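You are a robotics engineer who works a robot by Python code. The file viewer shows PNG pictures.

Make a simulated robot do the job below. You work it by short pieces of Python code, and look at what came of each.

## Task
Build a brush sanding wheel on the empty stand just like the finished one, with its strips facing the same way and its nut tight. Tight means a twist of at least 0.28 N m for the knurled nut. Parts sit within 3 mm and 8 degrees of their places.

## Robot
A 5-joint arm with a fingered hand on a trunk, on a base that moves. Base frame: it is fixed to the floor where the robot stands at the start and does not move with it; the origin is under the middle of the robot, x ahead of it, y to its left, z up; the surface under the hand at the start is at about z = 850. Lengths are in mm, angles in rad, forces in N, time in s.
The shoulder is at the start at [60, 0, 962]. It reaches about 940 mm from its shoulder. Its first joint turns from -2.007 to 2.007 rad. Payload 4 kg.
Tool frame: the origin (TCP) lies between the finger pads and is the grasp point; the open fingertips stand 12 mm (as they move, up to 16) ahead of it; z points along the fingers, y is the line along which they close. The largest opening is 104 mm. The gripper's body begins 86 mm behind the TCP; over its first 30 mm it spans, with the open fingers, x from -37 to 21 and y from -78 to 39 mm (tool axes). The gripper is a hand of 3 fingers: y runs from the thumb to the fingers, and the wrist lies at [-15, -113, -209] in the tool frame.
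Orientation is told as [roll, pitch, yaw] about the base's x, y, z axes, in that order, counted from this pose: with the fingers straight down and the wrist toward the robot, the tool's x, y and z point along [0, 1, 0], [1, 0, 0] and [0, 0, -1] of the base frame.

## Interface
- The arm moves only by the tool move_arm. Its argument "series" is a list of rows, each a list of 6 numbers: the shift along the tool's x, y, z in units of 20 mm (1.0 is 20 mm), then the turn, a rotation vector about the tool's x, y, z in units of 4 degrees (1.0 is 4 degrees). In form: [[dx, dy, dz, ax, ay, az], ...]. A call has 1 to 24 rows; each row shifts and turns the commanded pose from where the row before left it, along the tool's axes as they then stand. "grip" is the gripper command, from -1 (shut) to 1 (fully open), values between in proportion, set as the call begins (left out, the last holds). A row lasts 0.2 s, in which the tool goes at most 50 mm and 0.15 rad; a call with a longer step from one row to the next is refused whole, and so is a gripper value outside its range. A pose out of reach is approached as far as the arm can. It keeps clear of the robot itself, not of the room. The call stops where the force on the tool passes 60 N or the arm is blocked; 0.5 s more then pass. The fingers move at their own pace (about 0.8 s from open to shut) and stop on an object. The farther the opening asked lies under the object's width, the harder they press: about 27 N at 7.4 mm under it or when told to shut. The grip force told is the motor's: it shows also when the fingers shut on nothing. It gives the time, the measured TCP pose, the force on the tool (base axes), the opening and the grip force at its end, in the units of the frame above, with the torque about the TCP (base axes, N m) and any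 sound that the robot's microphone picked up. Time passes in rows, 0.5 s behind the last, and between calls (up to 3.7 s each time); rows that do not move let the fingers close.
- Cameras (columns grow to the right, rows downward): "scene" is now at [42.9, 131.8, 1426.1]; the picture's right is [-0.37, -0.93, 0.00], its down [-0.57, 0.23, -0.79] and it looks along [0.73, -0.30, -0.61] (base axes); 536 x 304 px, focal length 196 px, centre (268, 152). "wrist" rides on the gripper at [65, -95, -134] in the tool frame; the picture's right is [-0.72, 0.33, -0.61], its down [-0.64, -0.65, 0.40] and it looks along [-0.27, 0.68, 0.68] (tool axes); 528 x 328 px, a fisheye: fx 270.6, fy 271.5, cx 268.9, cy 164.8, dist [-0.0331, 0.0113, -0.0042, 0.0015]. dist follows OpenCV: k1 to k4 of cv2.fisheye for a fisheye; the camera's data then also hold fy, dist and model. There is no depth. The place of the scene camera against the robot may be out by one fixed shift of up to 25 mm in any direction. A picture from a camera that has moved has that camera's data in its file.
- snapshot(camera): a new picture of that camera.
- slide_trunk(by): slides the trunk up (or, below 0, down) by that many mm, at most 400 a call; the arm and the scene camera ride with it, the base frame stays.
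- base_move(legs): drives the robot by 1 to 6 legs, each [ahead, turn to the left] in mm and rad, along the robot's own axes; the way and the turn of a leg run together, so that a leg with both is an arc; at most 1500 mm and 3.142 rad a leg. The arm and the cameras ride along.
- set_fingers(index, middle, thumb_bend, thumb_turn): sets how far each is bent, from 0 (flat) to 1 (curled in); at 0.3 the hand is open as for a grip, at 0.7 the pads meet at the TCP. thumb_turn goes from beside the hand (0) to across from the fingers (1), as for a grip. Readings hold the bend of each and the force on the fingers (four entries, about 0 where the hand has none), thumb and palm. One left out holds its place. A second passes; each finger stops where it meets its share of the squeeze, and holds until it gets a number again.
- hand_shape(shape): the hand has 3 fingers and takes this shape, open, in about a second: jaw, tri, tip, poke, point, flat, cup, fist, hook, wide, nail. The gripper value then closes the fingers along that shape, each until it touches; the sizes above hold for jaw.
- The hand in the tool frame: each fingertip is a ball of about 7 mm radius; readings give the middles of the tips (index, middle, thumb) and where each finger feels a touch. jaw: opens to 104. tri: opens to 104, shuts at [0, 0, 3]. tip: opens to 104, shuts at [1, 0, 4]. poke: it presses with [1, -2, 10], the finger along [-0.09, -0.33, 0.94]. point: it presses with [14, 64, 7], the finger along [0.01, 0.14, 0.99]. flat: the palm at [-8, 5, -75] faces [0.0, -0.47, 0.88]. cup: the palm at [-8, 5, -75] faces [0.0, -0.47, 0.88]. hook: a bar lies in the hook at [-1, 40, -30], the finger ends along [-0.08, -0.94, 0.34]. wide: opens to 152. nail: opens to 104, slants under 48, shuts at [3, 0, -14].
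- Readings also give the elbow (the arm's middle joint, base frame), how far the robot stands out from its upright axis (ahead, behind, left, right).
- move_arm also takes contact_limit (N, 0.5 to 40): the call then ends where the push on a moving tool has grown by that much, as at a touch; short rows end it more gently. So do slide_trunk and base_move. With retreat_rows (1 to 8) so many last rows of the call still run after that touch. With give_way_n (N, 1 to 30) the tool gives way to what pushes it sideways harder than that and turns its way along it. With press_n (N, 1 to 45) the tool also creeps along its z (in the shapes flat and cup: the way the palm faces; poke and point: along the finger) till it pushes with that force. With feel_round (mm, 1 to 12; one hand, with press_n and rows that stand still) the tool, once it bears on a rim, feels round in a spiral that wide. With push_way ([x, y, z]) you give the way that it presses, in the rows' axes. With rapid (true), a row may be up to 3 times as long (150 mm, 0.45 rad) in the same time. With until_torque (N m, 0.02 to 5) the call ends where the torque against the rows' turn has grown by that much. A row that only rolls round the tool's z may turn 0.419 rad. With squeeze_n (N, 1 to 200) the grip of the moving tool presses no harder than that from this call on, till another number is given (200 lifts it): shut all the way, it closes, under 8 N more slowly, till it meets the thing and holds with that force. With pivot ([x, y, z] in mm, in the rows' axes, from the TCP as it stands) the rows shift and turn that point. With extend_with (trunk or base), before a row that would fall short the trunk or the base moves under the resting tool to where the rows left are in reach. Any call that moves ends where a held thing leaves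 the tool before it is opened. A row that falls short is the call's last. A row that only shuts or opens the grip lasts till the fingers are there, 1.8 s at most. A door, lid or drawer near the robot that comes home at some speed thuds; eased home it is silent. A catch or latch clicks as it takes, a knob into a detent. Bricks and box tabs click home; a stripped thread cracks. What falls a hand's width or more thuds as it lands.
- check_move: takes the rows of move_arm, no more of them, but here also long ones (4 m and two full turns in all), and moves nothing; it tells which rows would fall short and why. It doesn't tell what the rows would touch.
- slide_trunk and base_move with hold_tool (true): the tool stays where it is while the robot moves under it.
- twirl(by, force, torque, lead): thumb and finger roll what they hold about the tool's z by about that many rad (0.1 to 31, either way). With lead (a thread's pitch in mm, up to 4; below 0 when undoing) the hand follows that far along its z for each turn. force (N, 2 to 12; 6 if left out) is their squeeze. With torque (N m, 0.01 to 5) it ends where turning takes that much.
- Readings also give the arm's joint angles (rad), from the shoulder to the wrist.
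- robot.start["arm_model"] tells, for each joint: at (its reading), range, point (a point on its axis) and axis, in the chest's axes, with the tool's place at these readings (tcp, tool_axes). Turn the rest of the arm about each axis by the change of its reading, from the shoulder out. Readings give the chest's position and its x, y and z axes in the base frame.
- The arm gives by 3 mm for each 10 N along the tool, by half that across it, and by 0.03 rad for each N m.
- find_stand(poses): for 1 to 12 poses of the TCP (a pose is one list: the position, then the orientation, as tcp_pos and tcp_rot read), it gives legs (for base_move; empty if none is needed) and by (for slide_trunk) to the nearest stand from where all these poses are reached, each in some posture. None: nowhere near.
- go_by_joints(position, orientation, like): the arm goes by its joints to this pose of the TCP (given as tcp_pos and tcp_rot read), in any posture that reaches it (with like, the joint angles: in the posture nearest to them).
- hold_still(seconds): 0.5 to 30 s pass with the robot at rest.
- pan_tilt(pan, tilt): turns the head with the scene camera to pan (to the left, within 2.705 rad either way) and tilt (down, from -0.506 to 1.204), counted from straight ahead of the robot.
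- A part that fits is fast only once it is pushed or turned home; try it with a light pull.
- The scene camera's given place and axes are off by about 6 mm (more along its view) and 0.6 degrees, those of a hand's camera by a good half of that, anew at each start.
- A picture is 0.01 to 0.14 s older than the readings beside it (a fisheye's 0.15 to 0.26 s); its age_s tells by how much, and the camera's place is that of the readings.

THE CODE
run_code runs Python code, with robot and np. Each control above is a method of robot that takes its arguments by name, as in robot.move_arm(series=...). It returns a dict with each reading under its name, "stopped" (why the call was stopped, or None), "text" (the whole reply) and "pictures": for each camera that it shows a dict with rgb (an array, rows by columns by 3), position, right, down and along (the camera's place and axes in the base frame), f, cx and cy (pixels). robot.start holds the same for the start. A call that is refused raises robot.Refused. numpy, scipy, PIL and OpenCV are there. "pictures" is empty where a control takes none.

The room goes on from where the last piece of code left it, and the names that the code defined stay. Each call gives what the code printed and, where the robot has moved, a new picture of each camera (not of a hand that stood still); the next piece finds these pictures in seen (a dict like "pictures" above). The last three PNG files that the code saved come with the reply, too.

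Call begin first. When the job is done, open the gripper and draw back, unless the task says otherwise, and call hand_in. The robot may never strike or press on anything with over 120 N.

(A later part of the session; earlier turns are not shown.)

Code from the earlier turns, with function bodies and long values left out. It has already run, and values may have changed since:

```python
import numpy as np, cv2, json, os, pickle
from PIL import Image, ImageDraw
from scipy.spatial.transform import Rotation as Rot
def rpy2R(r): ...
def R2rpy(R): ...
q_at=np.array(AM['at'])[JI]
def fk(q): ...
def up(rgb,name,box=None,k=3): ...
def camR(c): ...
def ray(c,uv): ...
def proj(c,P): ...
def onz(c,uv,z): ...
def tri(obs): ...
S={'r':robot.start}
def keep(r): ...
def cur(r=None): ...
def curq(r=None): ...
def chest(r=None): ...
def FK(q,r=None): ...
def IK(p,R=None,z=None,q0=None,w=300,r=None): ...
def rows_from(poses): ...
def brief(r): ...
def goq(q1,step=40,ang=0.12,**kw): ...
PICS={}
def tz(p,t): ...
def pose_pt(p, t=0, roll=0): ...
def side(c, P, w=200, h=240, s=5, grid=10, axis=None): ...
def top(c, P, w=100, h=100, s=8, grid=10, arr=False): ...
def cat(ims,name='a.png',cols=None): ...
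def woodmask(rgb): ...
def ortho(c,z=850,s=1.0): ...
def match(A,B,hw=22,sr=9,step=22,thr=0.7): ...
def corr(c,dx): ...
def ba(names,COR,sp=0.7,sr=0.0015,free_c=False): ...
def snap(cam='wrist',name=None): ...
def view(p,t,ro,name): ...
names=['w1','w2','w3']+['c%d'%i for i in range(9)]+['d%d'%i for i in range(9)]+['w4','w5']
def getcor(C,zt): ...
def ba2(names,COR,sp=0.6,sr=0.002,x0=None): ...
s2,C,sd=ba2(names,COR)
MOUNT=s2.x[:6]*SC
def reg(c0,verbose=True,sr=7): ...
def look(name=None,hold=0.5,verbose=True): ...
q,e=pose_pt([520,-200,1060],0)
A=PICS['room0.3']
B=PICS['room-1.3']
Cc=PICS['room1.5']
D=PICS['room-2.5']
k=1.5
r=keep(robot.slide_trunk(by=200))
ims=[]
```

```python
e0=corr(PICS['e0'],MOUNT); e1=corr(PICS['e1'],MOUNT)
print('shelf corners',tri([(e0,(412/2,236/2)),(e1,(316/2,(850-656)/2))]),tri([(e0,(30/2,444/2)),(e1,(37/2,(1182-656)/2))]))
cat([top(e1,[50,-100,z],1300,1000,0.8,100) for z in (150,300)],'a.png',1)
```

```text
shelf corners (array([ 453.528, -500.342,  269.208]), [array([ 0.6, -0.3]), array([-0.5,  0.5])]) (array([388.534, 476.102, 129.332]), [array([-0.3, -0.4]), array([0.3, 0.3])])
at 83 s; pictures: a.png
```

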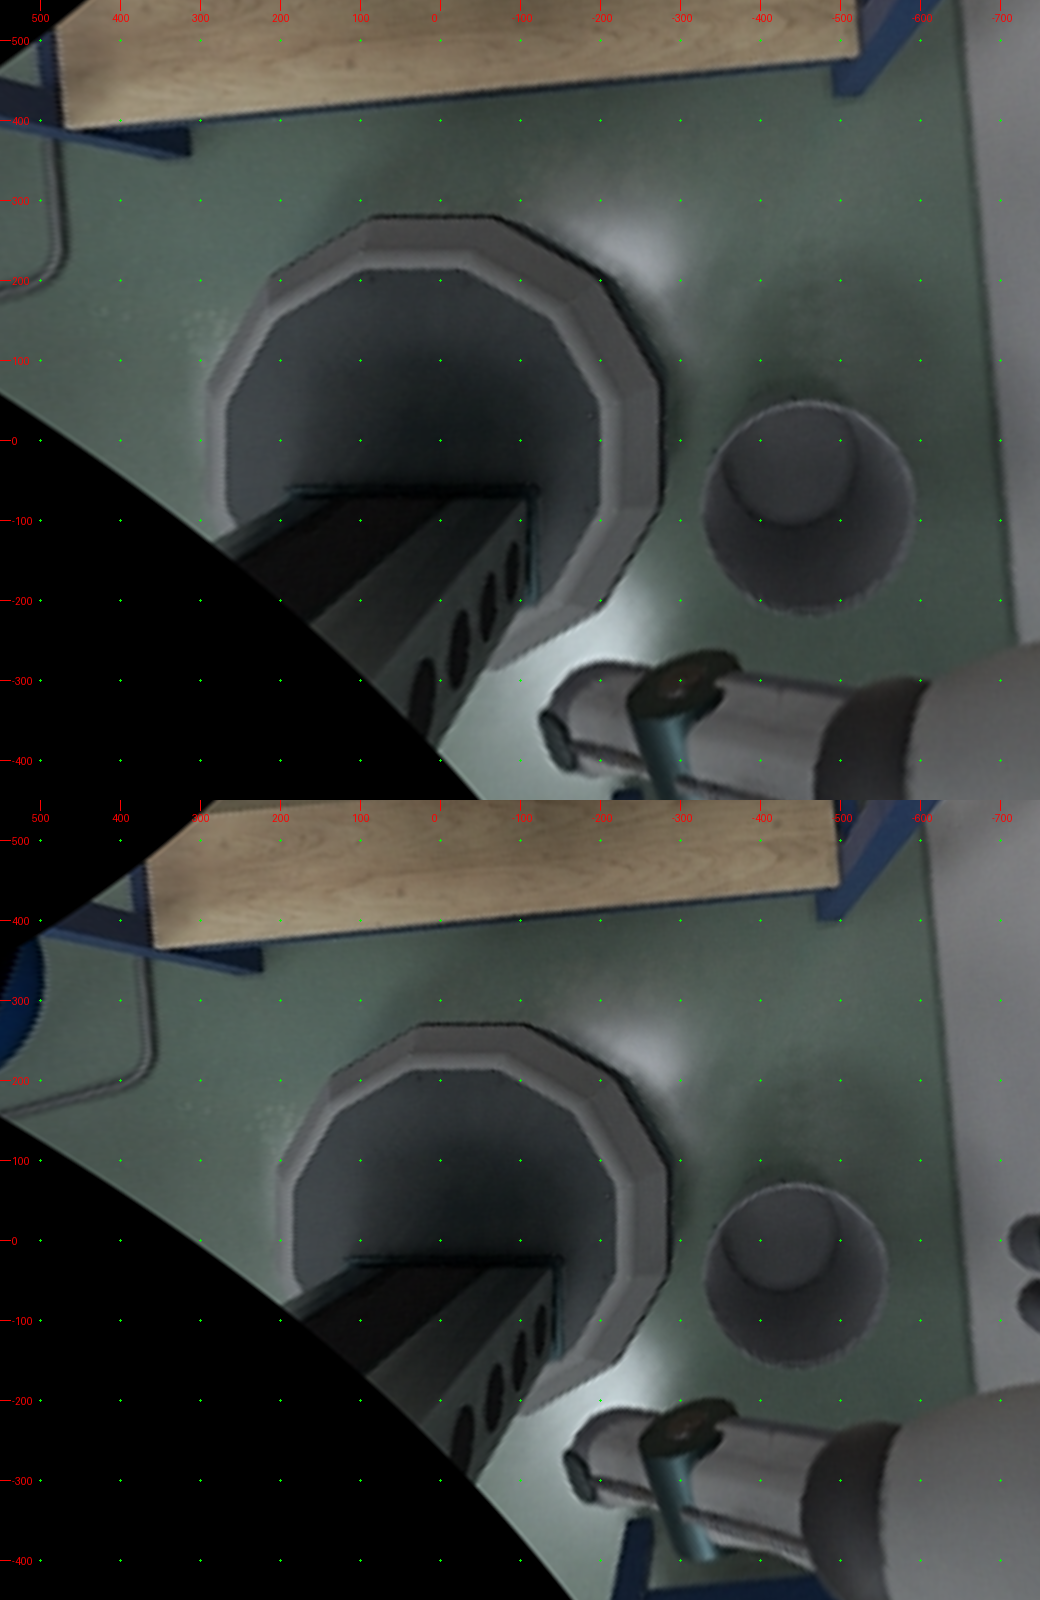

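```python
q,e=pose_pt([470,-150,1200],0); print(q,e); r=goq(q)
def base(legs,**kw):
    r=keep(robot.base_move(legs=legs,**kw)); print(r['robot x, y, heading'],r['stopped'],r['chest position']); 
    if 'sound' in r['text'] : print(r['text'])
    return r
r=base([[0,1.047],[105,0],[0,-0.6]])
print(r['text'])
q,e=pose_pt([590,80,1090],-0.1); print(q,e); r=goq(q)
c=look('f0')
```

```text
[ 0.384 -0.173  2.11   0.559  0.   ] 2.316951220310129e-11
t 85.6 pos [468.5, -148.9, 1199.7] rot [-0.002, 0.004, -0.382] F [0.7, -0.3, -0.3] M [-0.04, 0.01, -0.01] w 103.8 gf 0.1 stop None
[51.0, 88.3, 0.45] None [53.5, 91.3, 1161.3]
time_s: 91.1
tcp_pos: [538.9, 163.3, 1199.4]
tcp_rot: [-0.001, 0.0, 0.071]
contact_force: [-0.3, 0.1, 0.9]
moment: [-0.03, 0.03, 0.0]
gripper_width: 103.8
gripper_force: 0.1
shape: jaw
bend: [0.3, 0.3, 0.3, 0.97]
finger forces: [0.1, 0.1, 0.0, 0.0, 0.0, 0.0]
fingertips: [[7.0, 57.7, 2.6], [-10.6, 59.0, 3.8], [0.8, -58.8, 1.4]]
joint angles: [0.382, -0.178, 0.0, 2.117, 0.0, 0.559, 0.0]
elbow: [82.9, 114.7, 1501.5]
trunk travel left (down, up): [-674.0, 316.0]
robot x, y, heading: [51.0, 88.3, 0.45]
stands out: [538.0, 286.0, 326.0, 326.0]
chest position: [53.5, 91.3, 1161.3]
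chest axes: [[0.8994, 0.4372, 0.0], [-0.4372, 0.8994, -0.0002], [-0.0001, 0.0001, 1.0]]
head pan, tilt: [-0.201, 0.85]
[0.561 0.143 2.07  0.383 0.   ] 1.2953714772569214e-13
t 92.4 pos [588.7, 82.2, 1088.9] rot [0.004, 0.099, -0.111] F [-0.2, -0.3, 0.7] M [0.01, -0.04, 0.0] w 103.8 gf 0.1 stop None
reg n 393 dx [ 0.37  -0.943  0.078  0.073  0.098  0.151] med 0.05090121092999311
at 93 s; pictures: scene, wrist
```

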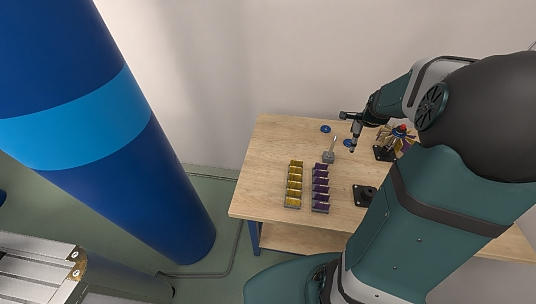

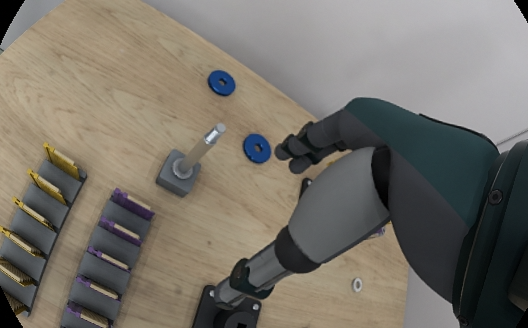

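```python
CT=np.mean([PICS[n]['tcp'][1].T@(C[n]['position']-PICS[n]['tcp'][0]) for n in names],0)
CR=Rot.from_matrix([PICS[n]['tcp'][1].T@camR(C[n]) for n in names]).mean().as_matrix()
print(CT,CR)
lib5=r'''
def toolof(c):
    R=Rot.from_matrix(camR(c)).as_matrix()@CR.T; return c['position']-R@CT,R
def tcam(c):
    # the same picture as a camera in the tool frame
    d=dict(c); d['position']=CT.copy(); d['right'],d['down'],d['along']=CR.T; return d
def pitch_of(q): return -(q[1]+q[2]+q[3]-(q_at[1]+q_at[2]+q_at[3]))
def line(dp,dt=0,droll=0,step=40,n=None,tail=0,quiet=False,**kw):
    q0=curq(); p0=FK(q0)[0]; dp=np.array(dp,float); t0=pitch_of(q0)
    n=n or max(1,int(np.ceil(max(np.linalg.norm(dp)/step,abs(dt)/0.1,abs(droll)/0.1))))
    poses=[FK(q0)]
    for k in range(1,n+1):
        q,e=pose_pt(p0+dp*k/n,t0+dt*k/n,q0[4]+droll*k/n)
        if e>0.5: raise RuntimeError('out of reach %s %.1f'%(p0+dp*k/n,e))
        poses.append(FK(q))
    rows=rows_from(poses)+[[0]*6]*tail
    for i in range(0,len(rows),24):
        r=keep(robot.move_arm(series=rows[i:i+24],**kw))
        if r['stopped']: break
    if not quiet: brief(r)
    extra(r)
    return r
KNOWN=('time_s','tcp_pos','tcp_rot','contact_force','moment','gripper_width','gripper_force','shape','bend','finger forces','fingertips','joint angles','elbow','joints allow','trunk travel','robot x','stands out','chest','head pan')
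def extra(r):
    for l in r['text'].split('\n'):
        if l and not l.startswith(KNOWN): print('   >',l)
def mark(c,pts,box=None,k=4,col=(255,0,0),rad=None):
    im=up(c['rgb'],None,box,k); dr=ImageDraw.Draw(im); o=np.array(box[:2] if box else (0,0))
    for u in (proj(c,pts)-o)*k: dr.ellipse([u[0]-1.5,u[1]-1.5,u[0]+1.5,u[1]+1.5],fill=col)
    return im
def circ(P,r,n=36,R=np.eye(3)):
    a=np.linspace(0,2*np.pi,n,endpoint=False); return np.array(P,float)+np.c_[r*np.cos(a),r*np.sin(a),0*a]@R.T
'''
open('lib5.py','w').write(lib5); exec(lib5)
tips=np.array(S['r']['fingertips']); tc=tcam(c)
pts=np.vstack([circ(t,7,24,CR) for t in tips]+[[0,0,0]])
mark(tc,pts,(190,110,350,328),5).save('a.png')
p0,Rr=toolof(c); print(p0,R2rpy(Rr))
for dp in ([1,0,0],[1,0,0],[-1,0,0],[0,1,0],[0,1,0],[0,-1,0],[0,0,1],[0,0,-1],[0.4,0.4,0],[0,0,0]):
    line(dp,quiet=True); c=look(verbose=False); p1,R1=toolof(c); print(dp,p1-p0,Rot.from_matrix(R1@Rr.T).as_rotvec()*1000,cur()[0]-p1,FK(curq())[0]-p1); p0,Rr=p1,R1
```

```text
[  65.222  -98.224 -132.768] [[-0.723 -0.638 -0.264]
 [ 0.326 -0.652  0.684]
 [-0.609  0.409  0.68 ]]
[ 588.517   80.602 1088.111] [ 0.003  0.099 -0.111]
[1, 0, 0] [0.559 0.245 1.171] [-0.112 -0.353  0.626] [ 0.325  0.154 -0.281] [1.751 0.215 0.85 ]
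[1, 0, 0] [ 1.35  -0.7   -0.104] [-0.303  0.343 -0.179] [0.175 0.853 0.523] [ 1.641 -0.194  0.61 ]
[-1, 0, 0] [-0.28   0.027  0.404] [-0.243 -0.29  -0.066] [-0.846  0.126  0.018] [ 0.642 -0.003  0.313]
[0, 1, 0] [-0.228  1.052 -0.069] [ 1.038 -0.114  0.609] [ 0.383  0.475 -0.313] [ 1.163 -0.02   0.278]
[0, 1, 0] [-0.223  0.98   1.037] [ 0.826 -0.008  0.487] [ 0.106  0.295 -1.65 ] [ 1.161 -0.418  0.041]
[0, -1, 0] [ 0.235 -0.923 -0.112] [-0.749  0.175 -0.61 ] [1.071 0.918 0.262] [ 1.654 -0.231  0.937]
[0, 0, 1] [0.055 0.083 0.988] [-0.036  0.001  0.147] [ 0.616  0.635 -0.226] [ 1.083 -0.159  0.64 ]
[0, 0, -1] [-0.074  0.054 -1.15 ] [ 0.147 -0.104 -0.012] [-0.01   0.381 -0.576] [ 1.673 -0.267  1.098]
[0.4, 0.4, 0] [0.513 0.215 0.052] [-0.019  0.11   0.019] [0.477 1.067 1.372] [ 1.455 -0.025  0.475]
   > mean force: [-0.01, 0.3, -0.66]
[0, 0, 0] [ 0.005  0.005 -0.044] [ 0.018 -0.069 -0.023] [0.472 1.061 1.416] [ 1.45  -0.031  0.519]
at 102 s; pictures: scene, wrist, a.png
```

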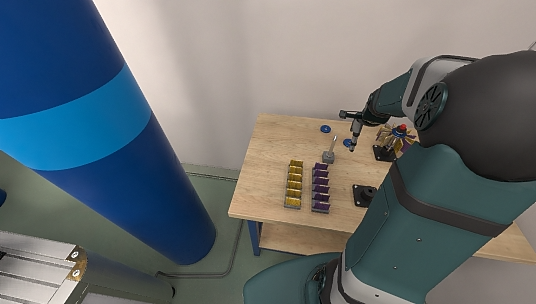

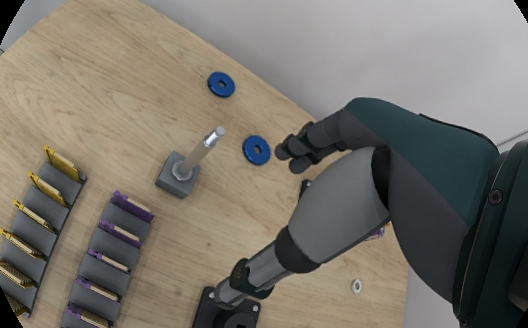

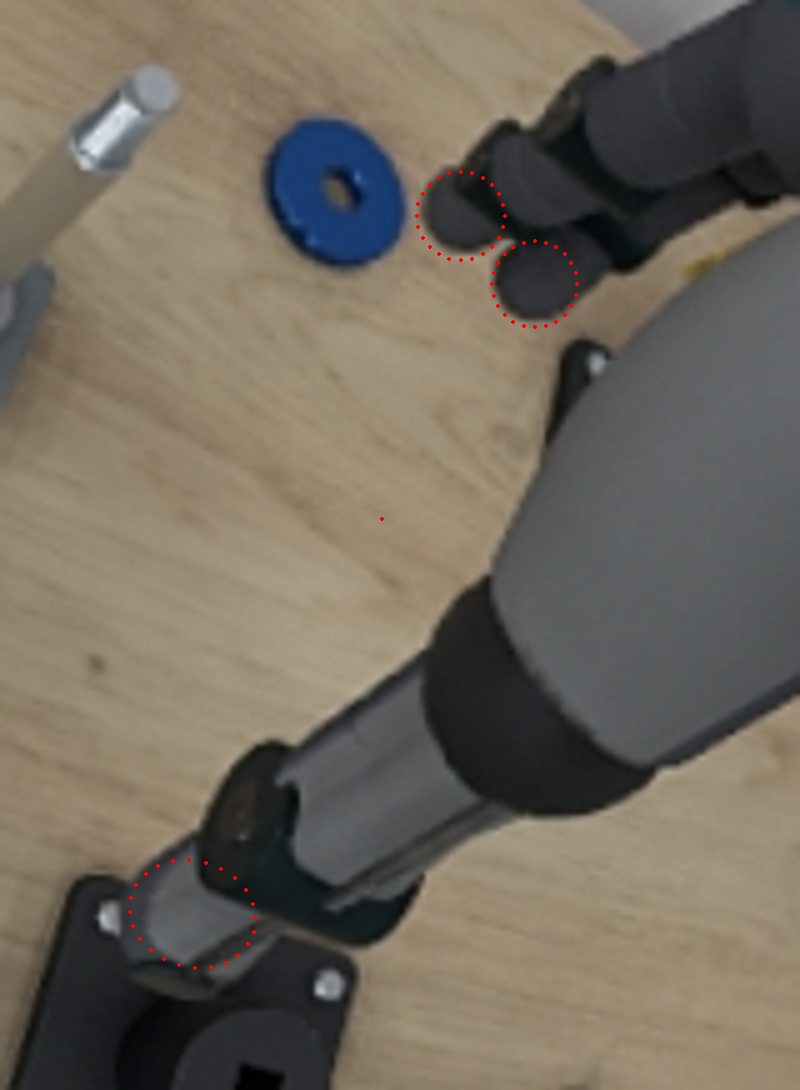

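```python
def grip(w,n=1,**kw):
    g=float(np.clip(w/52-1,-1,1)); r=keep(robot.move_arm(series=[[0]*6]*n,grip=g,**kw)); extra(r); return r
for w in (60,40,25,15,5):
    r=grip(w); print(w,r['gripper_width'],r['fingertips'],r['bend'])
c=look('f1',verbose=False)
im1=mark(tcam(c),np.vstack([circ(t,7,24,CR) for t in r['fingertips']]+[[0,0,0]]),(200,120,380,300),4)
for sh in ('tip','nail','tri'):
    r=keep(robot.hand_shape(shape=sh))
    for w in (40,20,5):
        r=grip(w); print(sh,w,r['gripper_width'],r['fingertips'],r['bend'])
    c=snap()
    globals()['im_'+sh]=mark(tcam(c),np.vstack([circ(t,7,24,CR) for t in r['fingertips']]+[[0,0,0]]),(200,120,380,300),4)
r=keep(robot.hand_shape(shape='jaw'))
cat([im1,im_tip,im_nail,im_tri],'a.png',2)
cat([top(C[n],[682.5,124.2,1014],30,30,12,5) for n in ('f0','f1','c7','d3','c0','c3','c5','w1')],'b.png',4)
```

```text
> mean force: [0.06, 0.13, 0.05]
60 58.5 [[5.9, 35.2, 4.4], [-11.1, 37.5, 3.5], [-0.1, -36.6, 3.3]] [0.48, 0.47, 0.48, 1.0]
   > mean force: [-0.01, 0.0, -0.16]
40 39.9 [[6.0, 25.7, 4.2], [-11.1, 27.2, 4.8], [-0.4, -26.7, 2.9]] [0.55, 0.55, 0.54, 1.0]
   > mean force: [-0.13, 0.04, 0.26]
25 26.4 [[5.2, 18.9, 3.3], [-11.2, 20.0, 4.9], [0.3, -18.9, 2.2]] [0.62, 0.6, 0.59, 1.0]
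   > mean force: [-0.05, 0.04, -0.19]
15 13.0 [[5.9, 11.7, 4.1], [-10.7, 14.4, 3.3], [-0.2, -10.6, 2.4]] [0.67, 0.65, 0.66, 1.0]
   > mean force: [0.01, -0.19, 0.06]
5 5.2 [[6.6, 7.4, 2.8], [-11.1, 9.3, 3.6], [0.1, -8.0, 1.9]] [0.7, 0.69, 0.68, 1.0]
   > mean force: [0.13, -0.09, 0.07]
tip 40 38.7 [[0.5, 26.9, 3.4], [-9.1, -3.8, -47.5], [0.4, -28.2, 2.9]] [0.54, 0.93, 0.56, 1.0]
   > mean force: [-0.06, -0.29, -0.08]
tip 20 19.7 [[-0.5, 17.0, 3.8], [-9.1, -3.8, -47.5], [-1.0, -17.6, 3.1]] [0.62, 0.93, 0.63, 1.0]
   > mean force: [0.01, 0.26, -0.22]
tip 5 2.9 [[0.8, 9.4, 3.7], [-9.1, -3.8, -47.5], [0.3, -9.9, 3.0]] [0.67, 0.93, 0.69, 1.0]
   > mean force: [-0.27, 0.13, 0.16]
nail 40 39.5 [[1.7, 25.7, -13.6], [-9.2, -4.2, -47.6], [1.9, -26.8, -14.4]] [0.65, 0.93, 0.43, 1.0]
   > mean force: [0.05, -0.11, -0.12]
nail 20 20.0 [[3.9, 16.7, -13.6], [-8.8, -4.5, -47.4], [2.3, -17.1, -15.4]] [0.72, 0.93, 0.5, 1.0]
   > mean force: [-0.15, 0.04, 0.02]
nail 5 4.4 [[3.8, 8.4, -14.3], [-9.2, -4.2, -48.1], [3.3, -9.8, -16.2]] [0.75, 0.94, 0.5, 1.0]
   > mean force: [-0.04, -0.05, 0.12]
tri 40 39.1 [[8.5, 25.7, 3.9], [-9.3, 26.8, 4.2], [0.2, -26.9, 2.9]] [0.55, 0.55, 0.55, 1.0]
   > mean force: [0.22, -0.15, 0.0]
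tri 20 20.6 [[9.0, 14.8, 2.8], [-9.2, 16.0, 2.8], [-0.2, -15.8, 2.9]] [0.65, 0.64, 0.62, 1.0]
   > mean force: [0.0, -0.07, 0.16]
tri 5 5.9 [[8.0, 8.4, 3.7], [-9.1, 8.2, 3.0], [-0.6, -7.4, 2.4]] [0.7, 0.7, 0.67, 1.0]
at 126 s; pictures: scene, wrist, a.png, b.png
```

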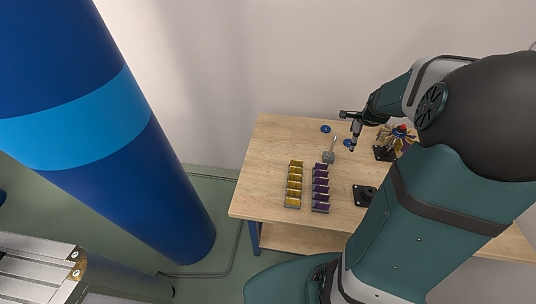

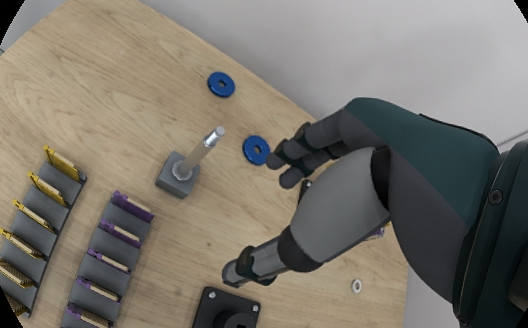

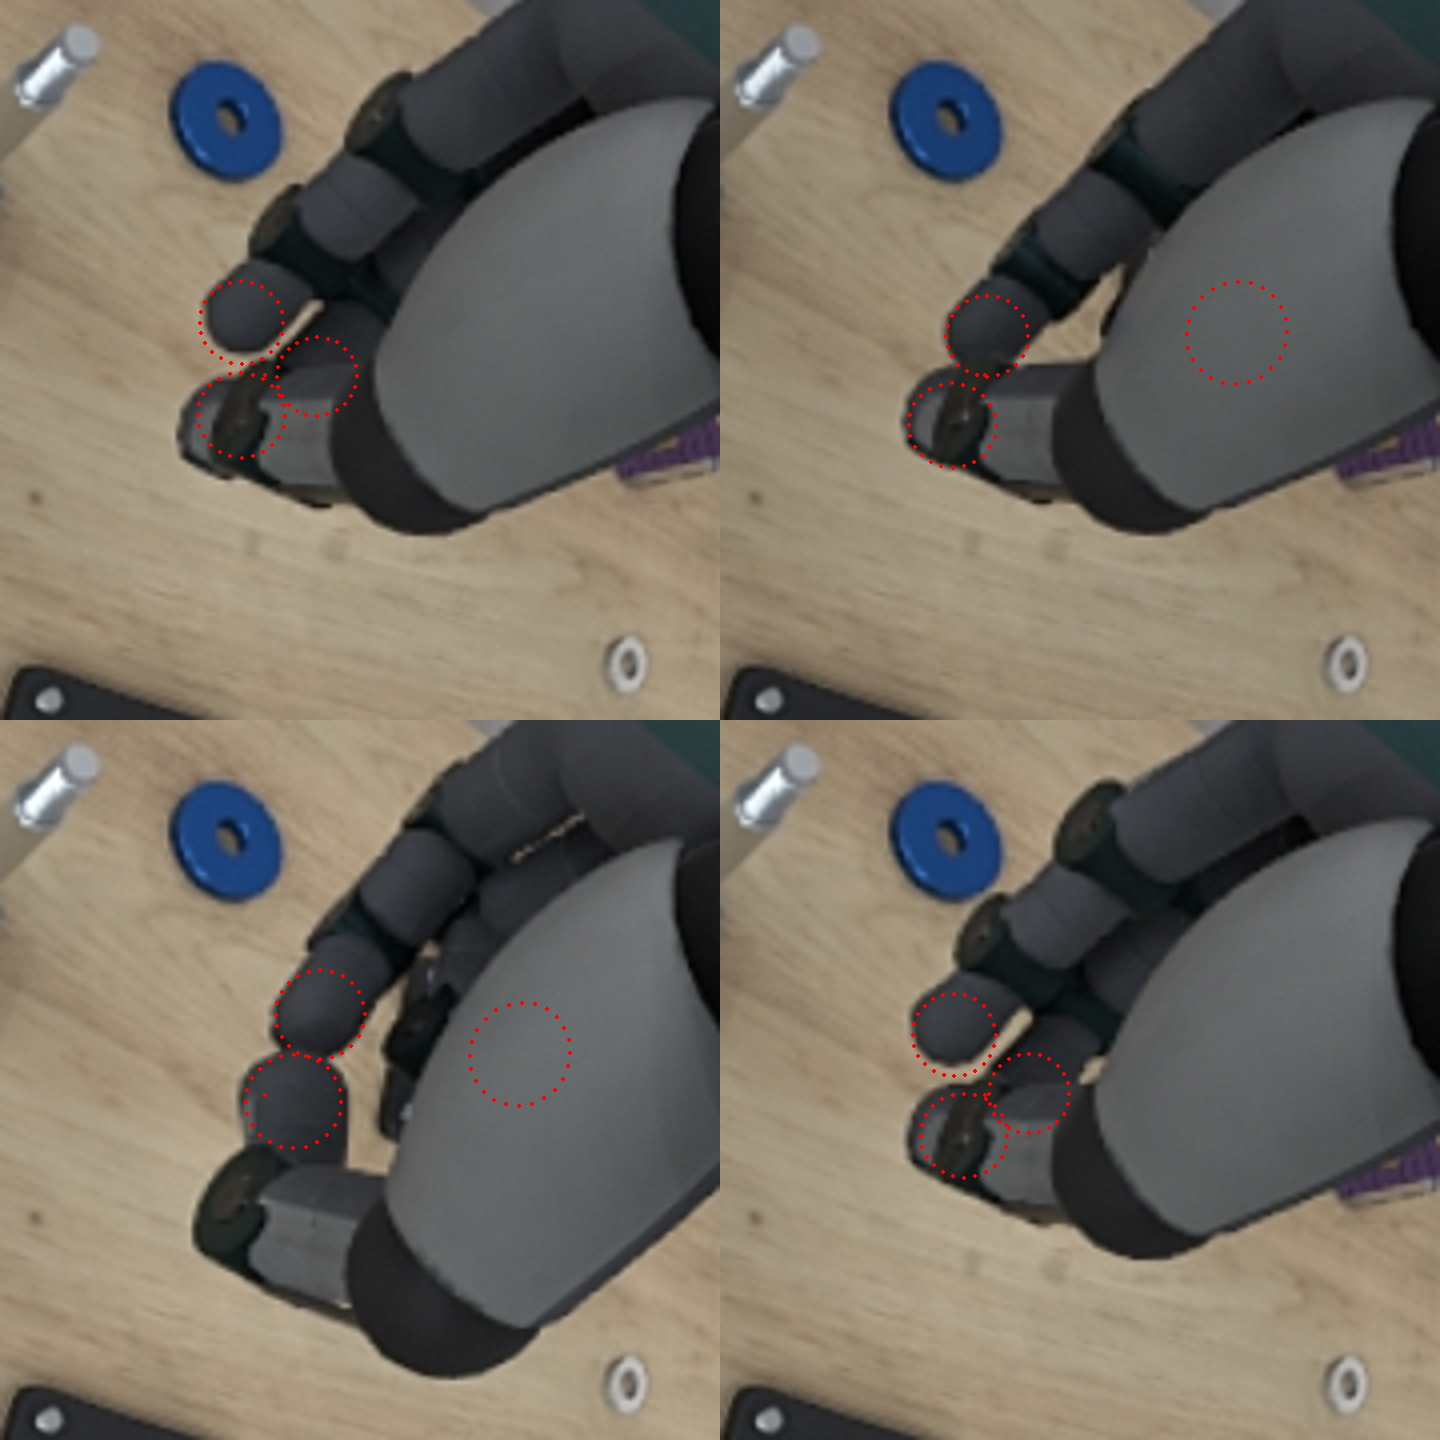

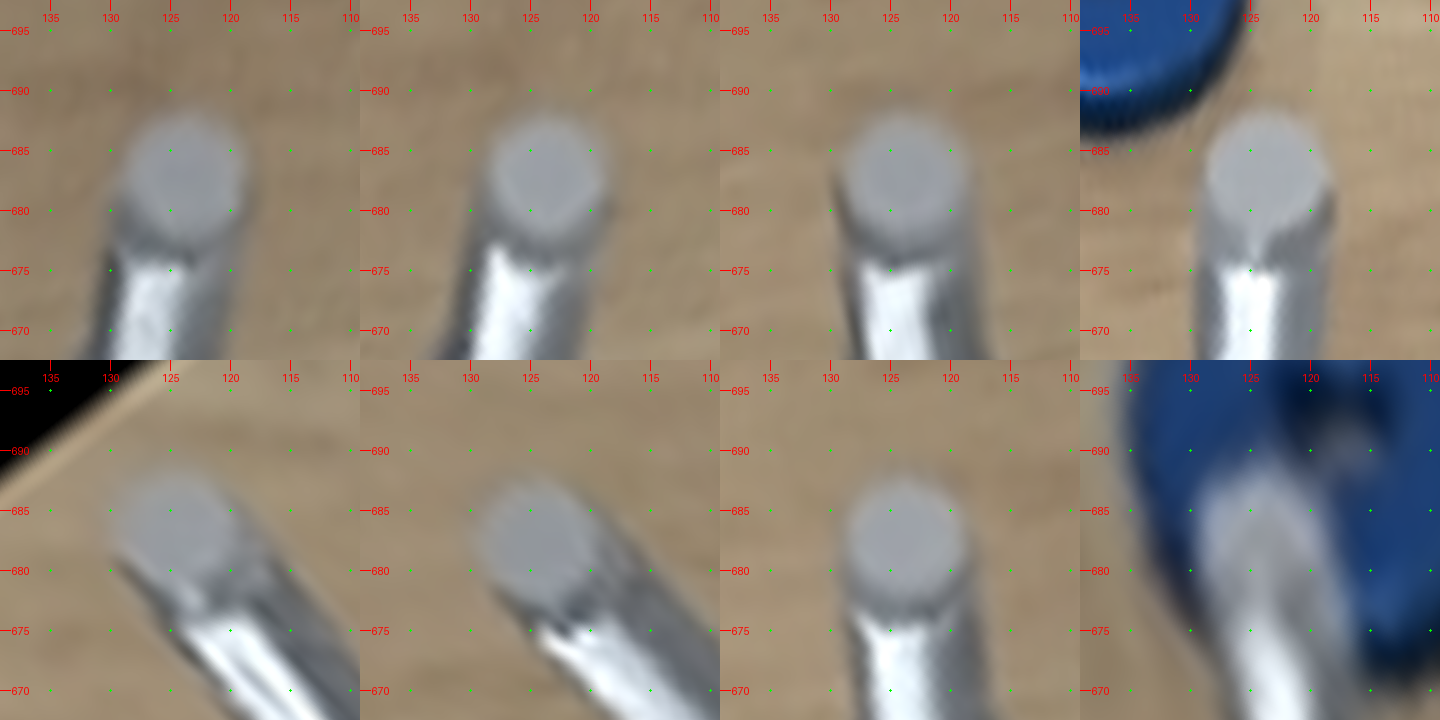

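```python
lib6=r'''
def moveto(P,t=0,roll=0,off=(0,0,0),step=40,**kw):
    # straight line; tool point off goes to P (by the robot's own readings)
    q0=curq(); off=np.array(off,float); P=np.array(P,float)
    q,e=pose_pt(P,t,roll); Pt=P-FK(q)[1]@off
    q,e=pose_pt(Pt,t,roll); Pt=P-FK(q)[1]@off
    bias=cur()[0]-FK(q0)[0]
    return line(Pt-bias*0.7-FK(q0)[0],t-pitch_of(q0),roll-q0[4],step=step,**kw)
def servo(P,off=(0,0,0),tol=0.4,n=4,ztol=0.8,level=False,name=None):
    P=np.array(P,float); off=np.array(off,float)
    for i in range(n+1):
        c=look(name,verbose=False); p,R=toolof(c); e=P-(p+R@off)
        if (np.hypot(*e[:2])<tol and abs(e[2])<ztol) or i==n: break
        if np.linalg.norm(e)>8: print('large error',e); break
        line(e,quiet=True)
    print('servo err',e,'it',i,'nreg',c['nreg'],'rpy',R2rpy(R)); S['c']=c
    return c
def fing(r=None):
    r=r or S['r']; print('w',r['gripper_width'],'gf',r['gripper_force'],'ff',r['finger forces'],'tips',r['fingertips'],'F',r['contact_force'],'M',r['moment'])
'''
open('lib6.py','w').write(lib6); exec(lib6)
keep(robot.hand_shape(shape='tri')); grip(45)
SH=np.array([682.7,124.1])
moveto([*SH,1060],0,0,off=(-0.3,1,0))
c=servo([*SH,1040],off=(-0.3,1,0),n=0)
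moveto([*SH,1030],0,0,off=(-0.3,1,0))
c=servo([*SH,1030],off=(-0.3,1,0))
r=line([0,0,-54],step=10,contact_limit=4)
c=servo([*SH,976],off=(-0.3,1,0),name='g0')
up(c['rgb'],'a.png',(120,80,400,328),4)
```

```text
> mean force: [0.04, -0.17, 0.11]
t 129.3 pos [681.1, 123.0, 1057.6] rot [-0.003, 0.004, -0.014] F [-0.8, 0.6, -0.3] M [0.0, 0.01, 0.02] w 44.7 gf 0.1 stop None
servo err [ -1.127   0.345 -17.687] it 0 nreg 300 rpy [-0.002  0.    -0.013]
t 130.4 pos [680.9, 123.9, 1029.4] rot [-0.002, 0.001, -0.013] F [0.1, 0.2, -1.0] M [0.04, -0.01, 0.02] w 44.7 gf 0.1 stop None
servo err [0.486 0.838 0.086] it 4 nreg 292 rpy [-0.002  0.    -0.013]
t 137.2 pos [681.0, 123.3, 975.7] rot [-0.001, 0.001, -0.015] F [-0.3, -0.1, -0.5] M [0.03, 0.01, -0.01] w 44.7 gf 0.2 stop None
servo err [0.304 0.063 0.523] it 1 nreg 273 rpy [-0.001  0.001 -0.013]
at 139 s; pictures: scene, wrist, a.png
```

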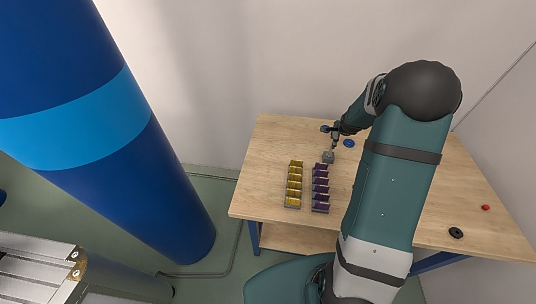

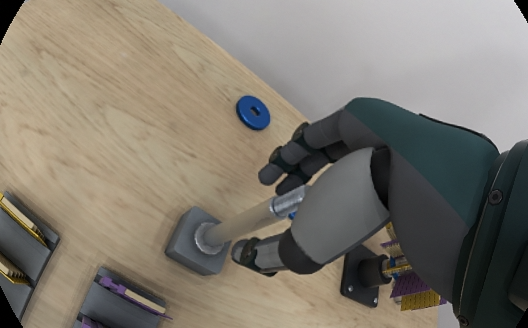

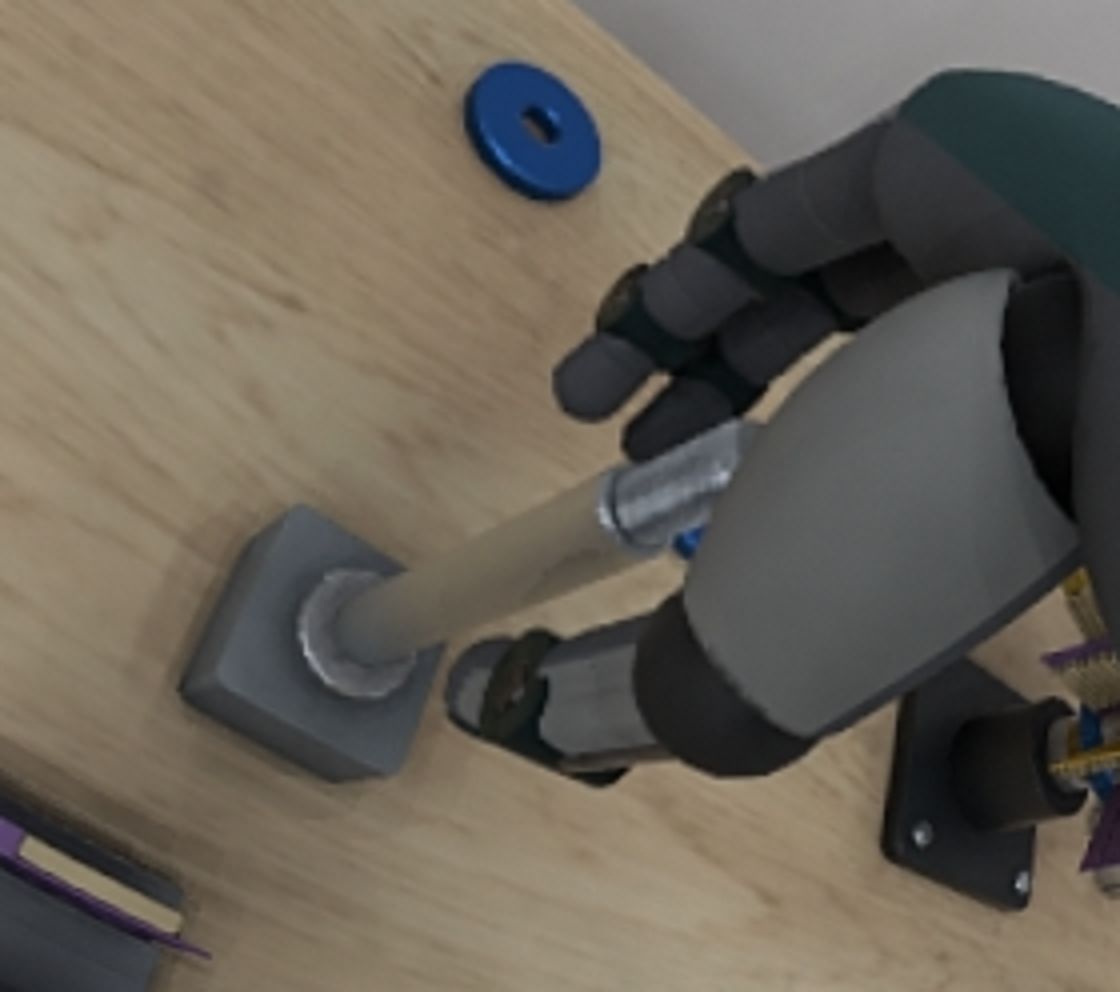

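```python
r=grip(0,n=3,squeeze_n=20); fing(); print(r['text'])
c=look('g1'); print(toolof(c)[0])
r=line([0,0,6],step=2,tail=3,contact_limit=12); fing()
c=look('g2'); print(toolof(c)[0])
cat([up(C[n]['rgb'],None,(150,110,350,300),4) for n in ('g1','g2')])
```

```text
> mean force: [0.06, 0.0, 0.11]
   > touch: [[6.3, 4.5, 3.7], [-5.3, 8.3, 4.0], [-0.3, -5.8, 2.7]]
w 5.8 gf 13.9 ff [6.2, 9.0, 0.0, 0.0, 13.7, 0.0] tips [[10.3, 7.5, 4.3], [-8.5, 11.9, 3.5], [-0.3, -11.0, 2.9]] F [0.5, -1.0, -1.2] M [0.0, 0.01, 0.04]
time_s: 140.9
tcp_pos: [680.9, 124.9, 975.0]
tcp_rot: [-0.001, -0.001, -0.015]
contact_force: [0.5, -1.0, -1.2]
mean force: [0.06, 0.0, 0.11]
moment: [0.0, 0.01, 0.04]
gripper_width: 5.8
gripper_force: 13.9
shape: tri
bend: [0.69, 0.66, 0.67, 1.0]
finger forces: [6.2, 9.0, 0.0, 0.0, 13.7, 0.0]
fingertips: [[10.3, 7.5, 4.3], [-8.5, 11.9, 3.5], [-0.3, -11.0, 2.9]]
touch: [[6.3, 4.5, 3.7], [-5.3, 8.3, 4.0], [-0.3, -5.8, 2.7]]
joint angles: [0.468, 0.536, 0.0, 1.911, 0.0, 0.049, -0.002]
elbow: [310.2, 114.4, 1435.7]
joints allow a turn about the tool's z of: [0.0, 0.0]
trunk travel left (down, up): [-674.0, 316.0]
robot x, y, heading: [51.0, 88.3, 0.452]
stands out: [626.0, 286.0, 326.0, 326.0]
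chest position: [53.6, 91.2, 1161.2]
chest axes: [[0.8988, 0.4383, 0.0], [-0.4383, 0.8988, 0.0], [0.0, 0.0, 1.0]]
head pan, tilt: [-0.201, 0.85]
reg n 289 dx [ 0.661 -0.624  0.614  0.1    0.004 -0.048] med 0.048766603328914464
[681.418 124.273 975.386]
t 142.8 pos [681.1, 125.4, 980.1] rot [-0.001, 0.001, -0.011] F [0.1, 0.1, -1.3] M [0.01, 0.0, 0.02] w 5.5 gf 19.4 stop None
   > mean force: [0.04, 0.25, -2.17]
   > touch: [[5.1, 4.9, 4.7], [-6.1, 8.7, 3.9], [-0.2, -5.7, 3.4]]
w 5.5 gf 19.4 ff [11.9, 13.3, 0.0, 0.0, 18.3, 0.0] tips [[9.8, 7.3, 4.2], [-8.5, 11.9, 3.5], [-0.3, -11.0, 2.9]] F [0.1, 0.1, -1.3] M [0.01, 0.0, 0.02]
reg n 293 dx [-0.384 -0.358 -0.055  0.051  0.075 -0.109] med 0.05011694526436372
[681.764 125.154 980.45 ]
at 143 s; pictures: scene, wrist, a.png
```

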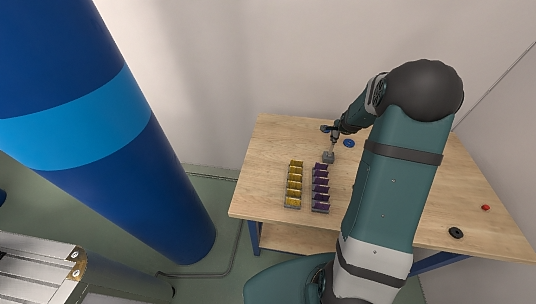

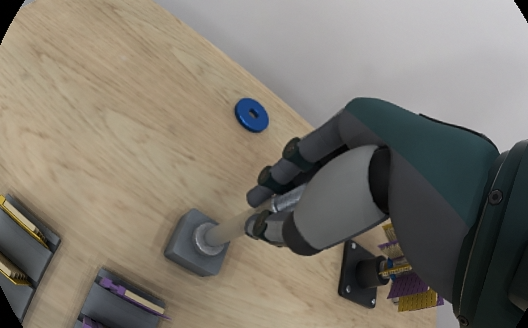

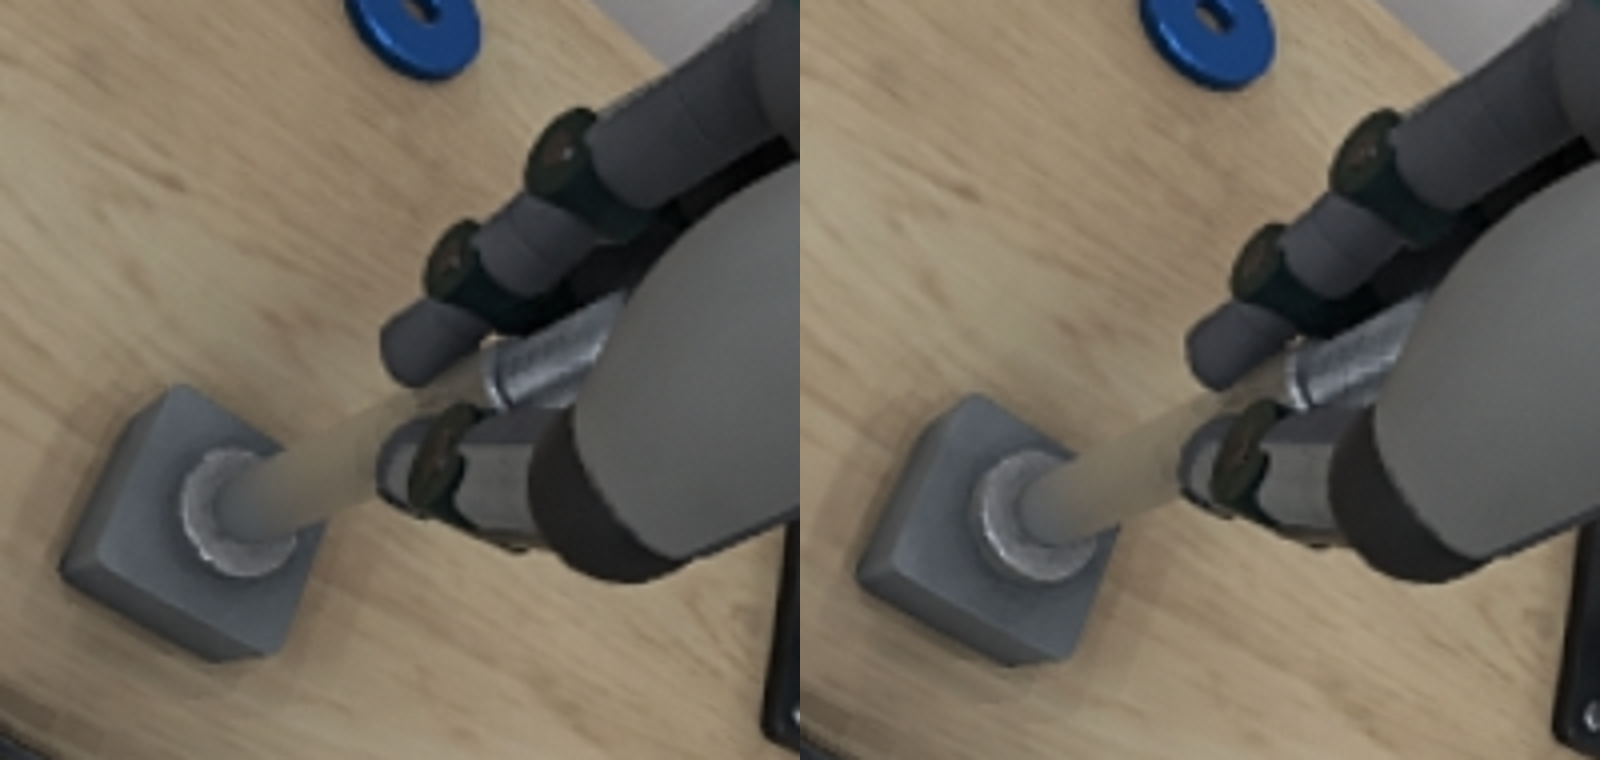

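```python
r=line([0,0,45],step=5,tail=3,contact_limit=8); fing()
c=look('g3'); print(toolof(c)[0])
r=line([0,0,60],step=10,tail=3); fing()
c=look('g4'); print(toolof(c)[0])
cat([up(C[n]['rgb'],None,(160,180,280,300),6) for n in ('g3','g4')]+[top(C['g4'],[682.5,124.2,882],60,60,12)],'a.png',2)
```

```text
t 145.9 pos [681.4, 124.9, 1026.5] rot [0.002, 0.002, -0.014] F [-0.2, 0.1, -3.1] M [-0.01, -0.01, 0.0] w 5.0 gf 19.9 stop None
   > mean force: [0.16, 0.15, -2.71]
   > touch: [[5.2, 5.1, 3.7], [-6.0, 8.0, 4.2], [0.5, -5.4, 2.9]]
w 5.0 gf 19.9 ff [12.2, 13.7, 0.1, 0.0, 18.0, 0.0] tips [[9.8, 7.3, 4.2], [-8.5, 11.9, 3.5], [0.7, -10.9, 3.6]] F [-0.2, 0.1, -3.1] M [-0.01, -0.01, 0.0]
reg n 311 dx [-0.396 -1.235 -0.508  0.003  0.041  0.106] med 0.05144310965584964
[ 681.556  124.897 1026.242]
t 148.7 pos [681.3, 124.6, 1087.1] rot [0.0, 0.001, -0.013] F [0.2, -0.3, -2.9] M [0.01, -0.03, -0.02] w 4.7 gf 19.3 stop None
   > mean force: [-0.19, 0.09, -2.42]
   > touch: [[4.5, 4.7, 3.2], [-4.9, 11.8, 3.6], [-0.9, -3.6, 3.2]]
w 4.7 gf 19.3 ff [18.0, 23.1, 0.1, 0.0, 14.7, 0.1] tips [[9.3, 3.5, 3.4], [-8.0, 15.0, 4.3], [0.3, -8.3, 3.5]] F [0.2, -0.3, -2.9] M [0.01, -0.03, -0.02]
reg n 326 dx [ 0.604 -0.158 -0.851  0.062  0.036 -0.009] med 0.052814717625551566
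[ 681.231  124.935 1086.826]
at 149 s; pictures: scene, wrist, a.png
```

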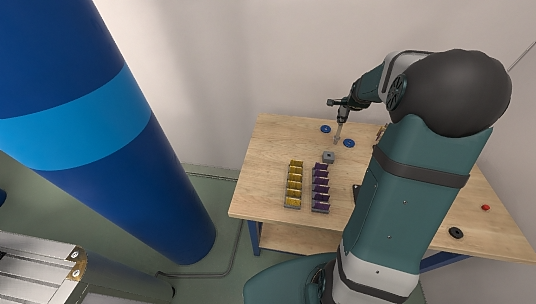

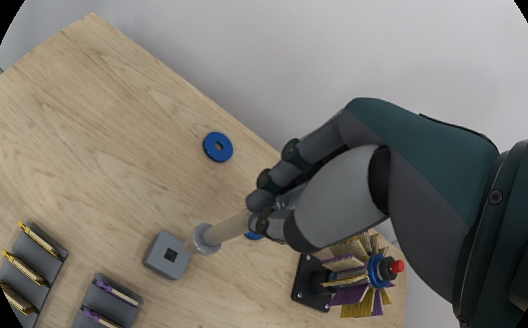

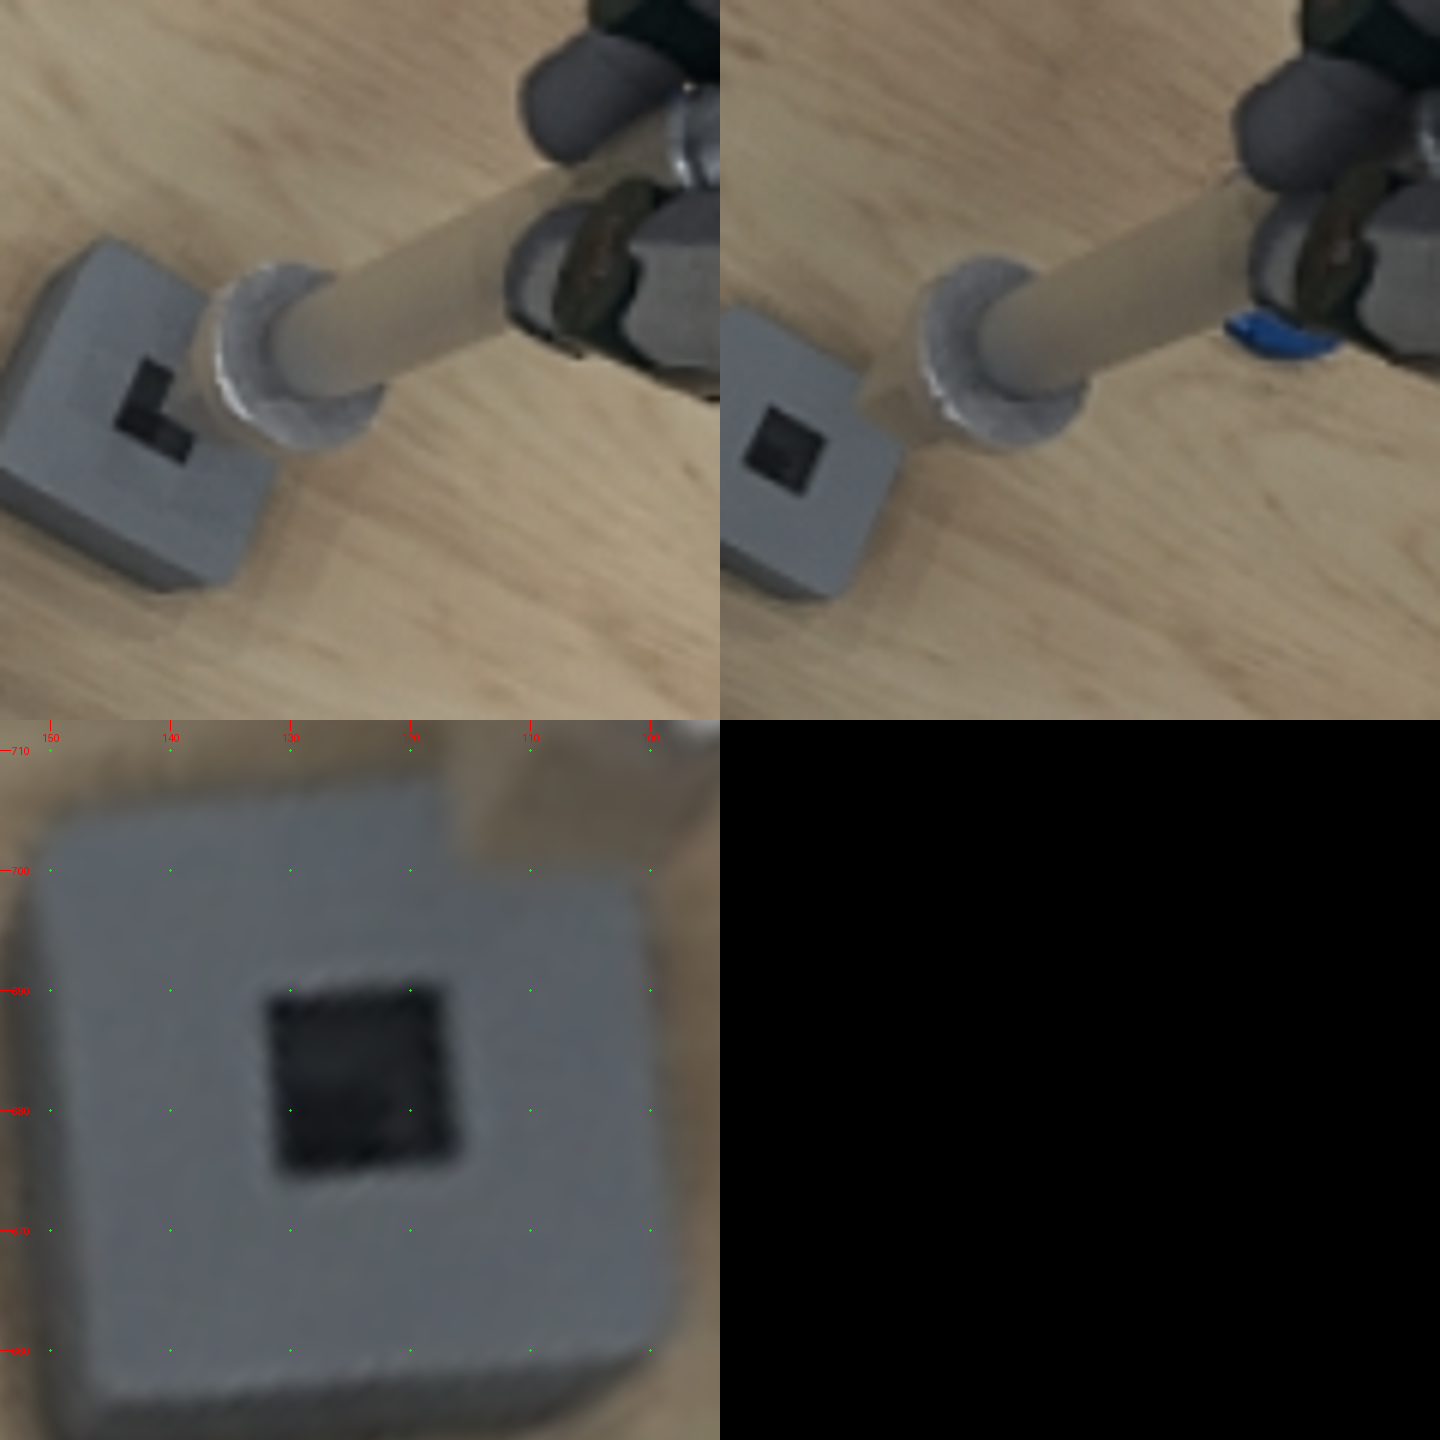

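```python
def ttop(c,zt,ctr=(0,0),w=50,s=12,grid=5,gain=1.0,bias=0):
    # plane z_tool = zt; picture up = +y tool, left = +x tool
    t=tcam(c); Rw=np.array([[0,1,0],[1,0,0],[0,0,-1.]]); d=dict(t)
    for k in('position','right','down','along'): d[k]=Rw@t[k]
    if gain!=1.0: d['rgb']=np.clip((np.asarray(c['rgb']).astype(float)-bias)*gain,0,255)
    return top(d,[ctr[1],ctr[0],-zt],w,w,s,grid)
cat([ttop(C[n],87.4,w=44) for n in('g1','g3','g4')]+[ttop(C[n],121,w=44,gain=2.5,bias=60) for n in('g1','g3','g4')],'a.png',3)
```

```text
at 149 s; pictures: a.png
```

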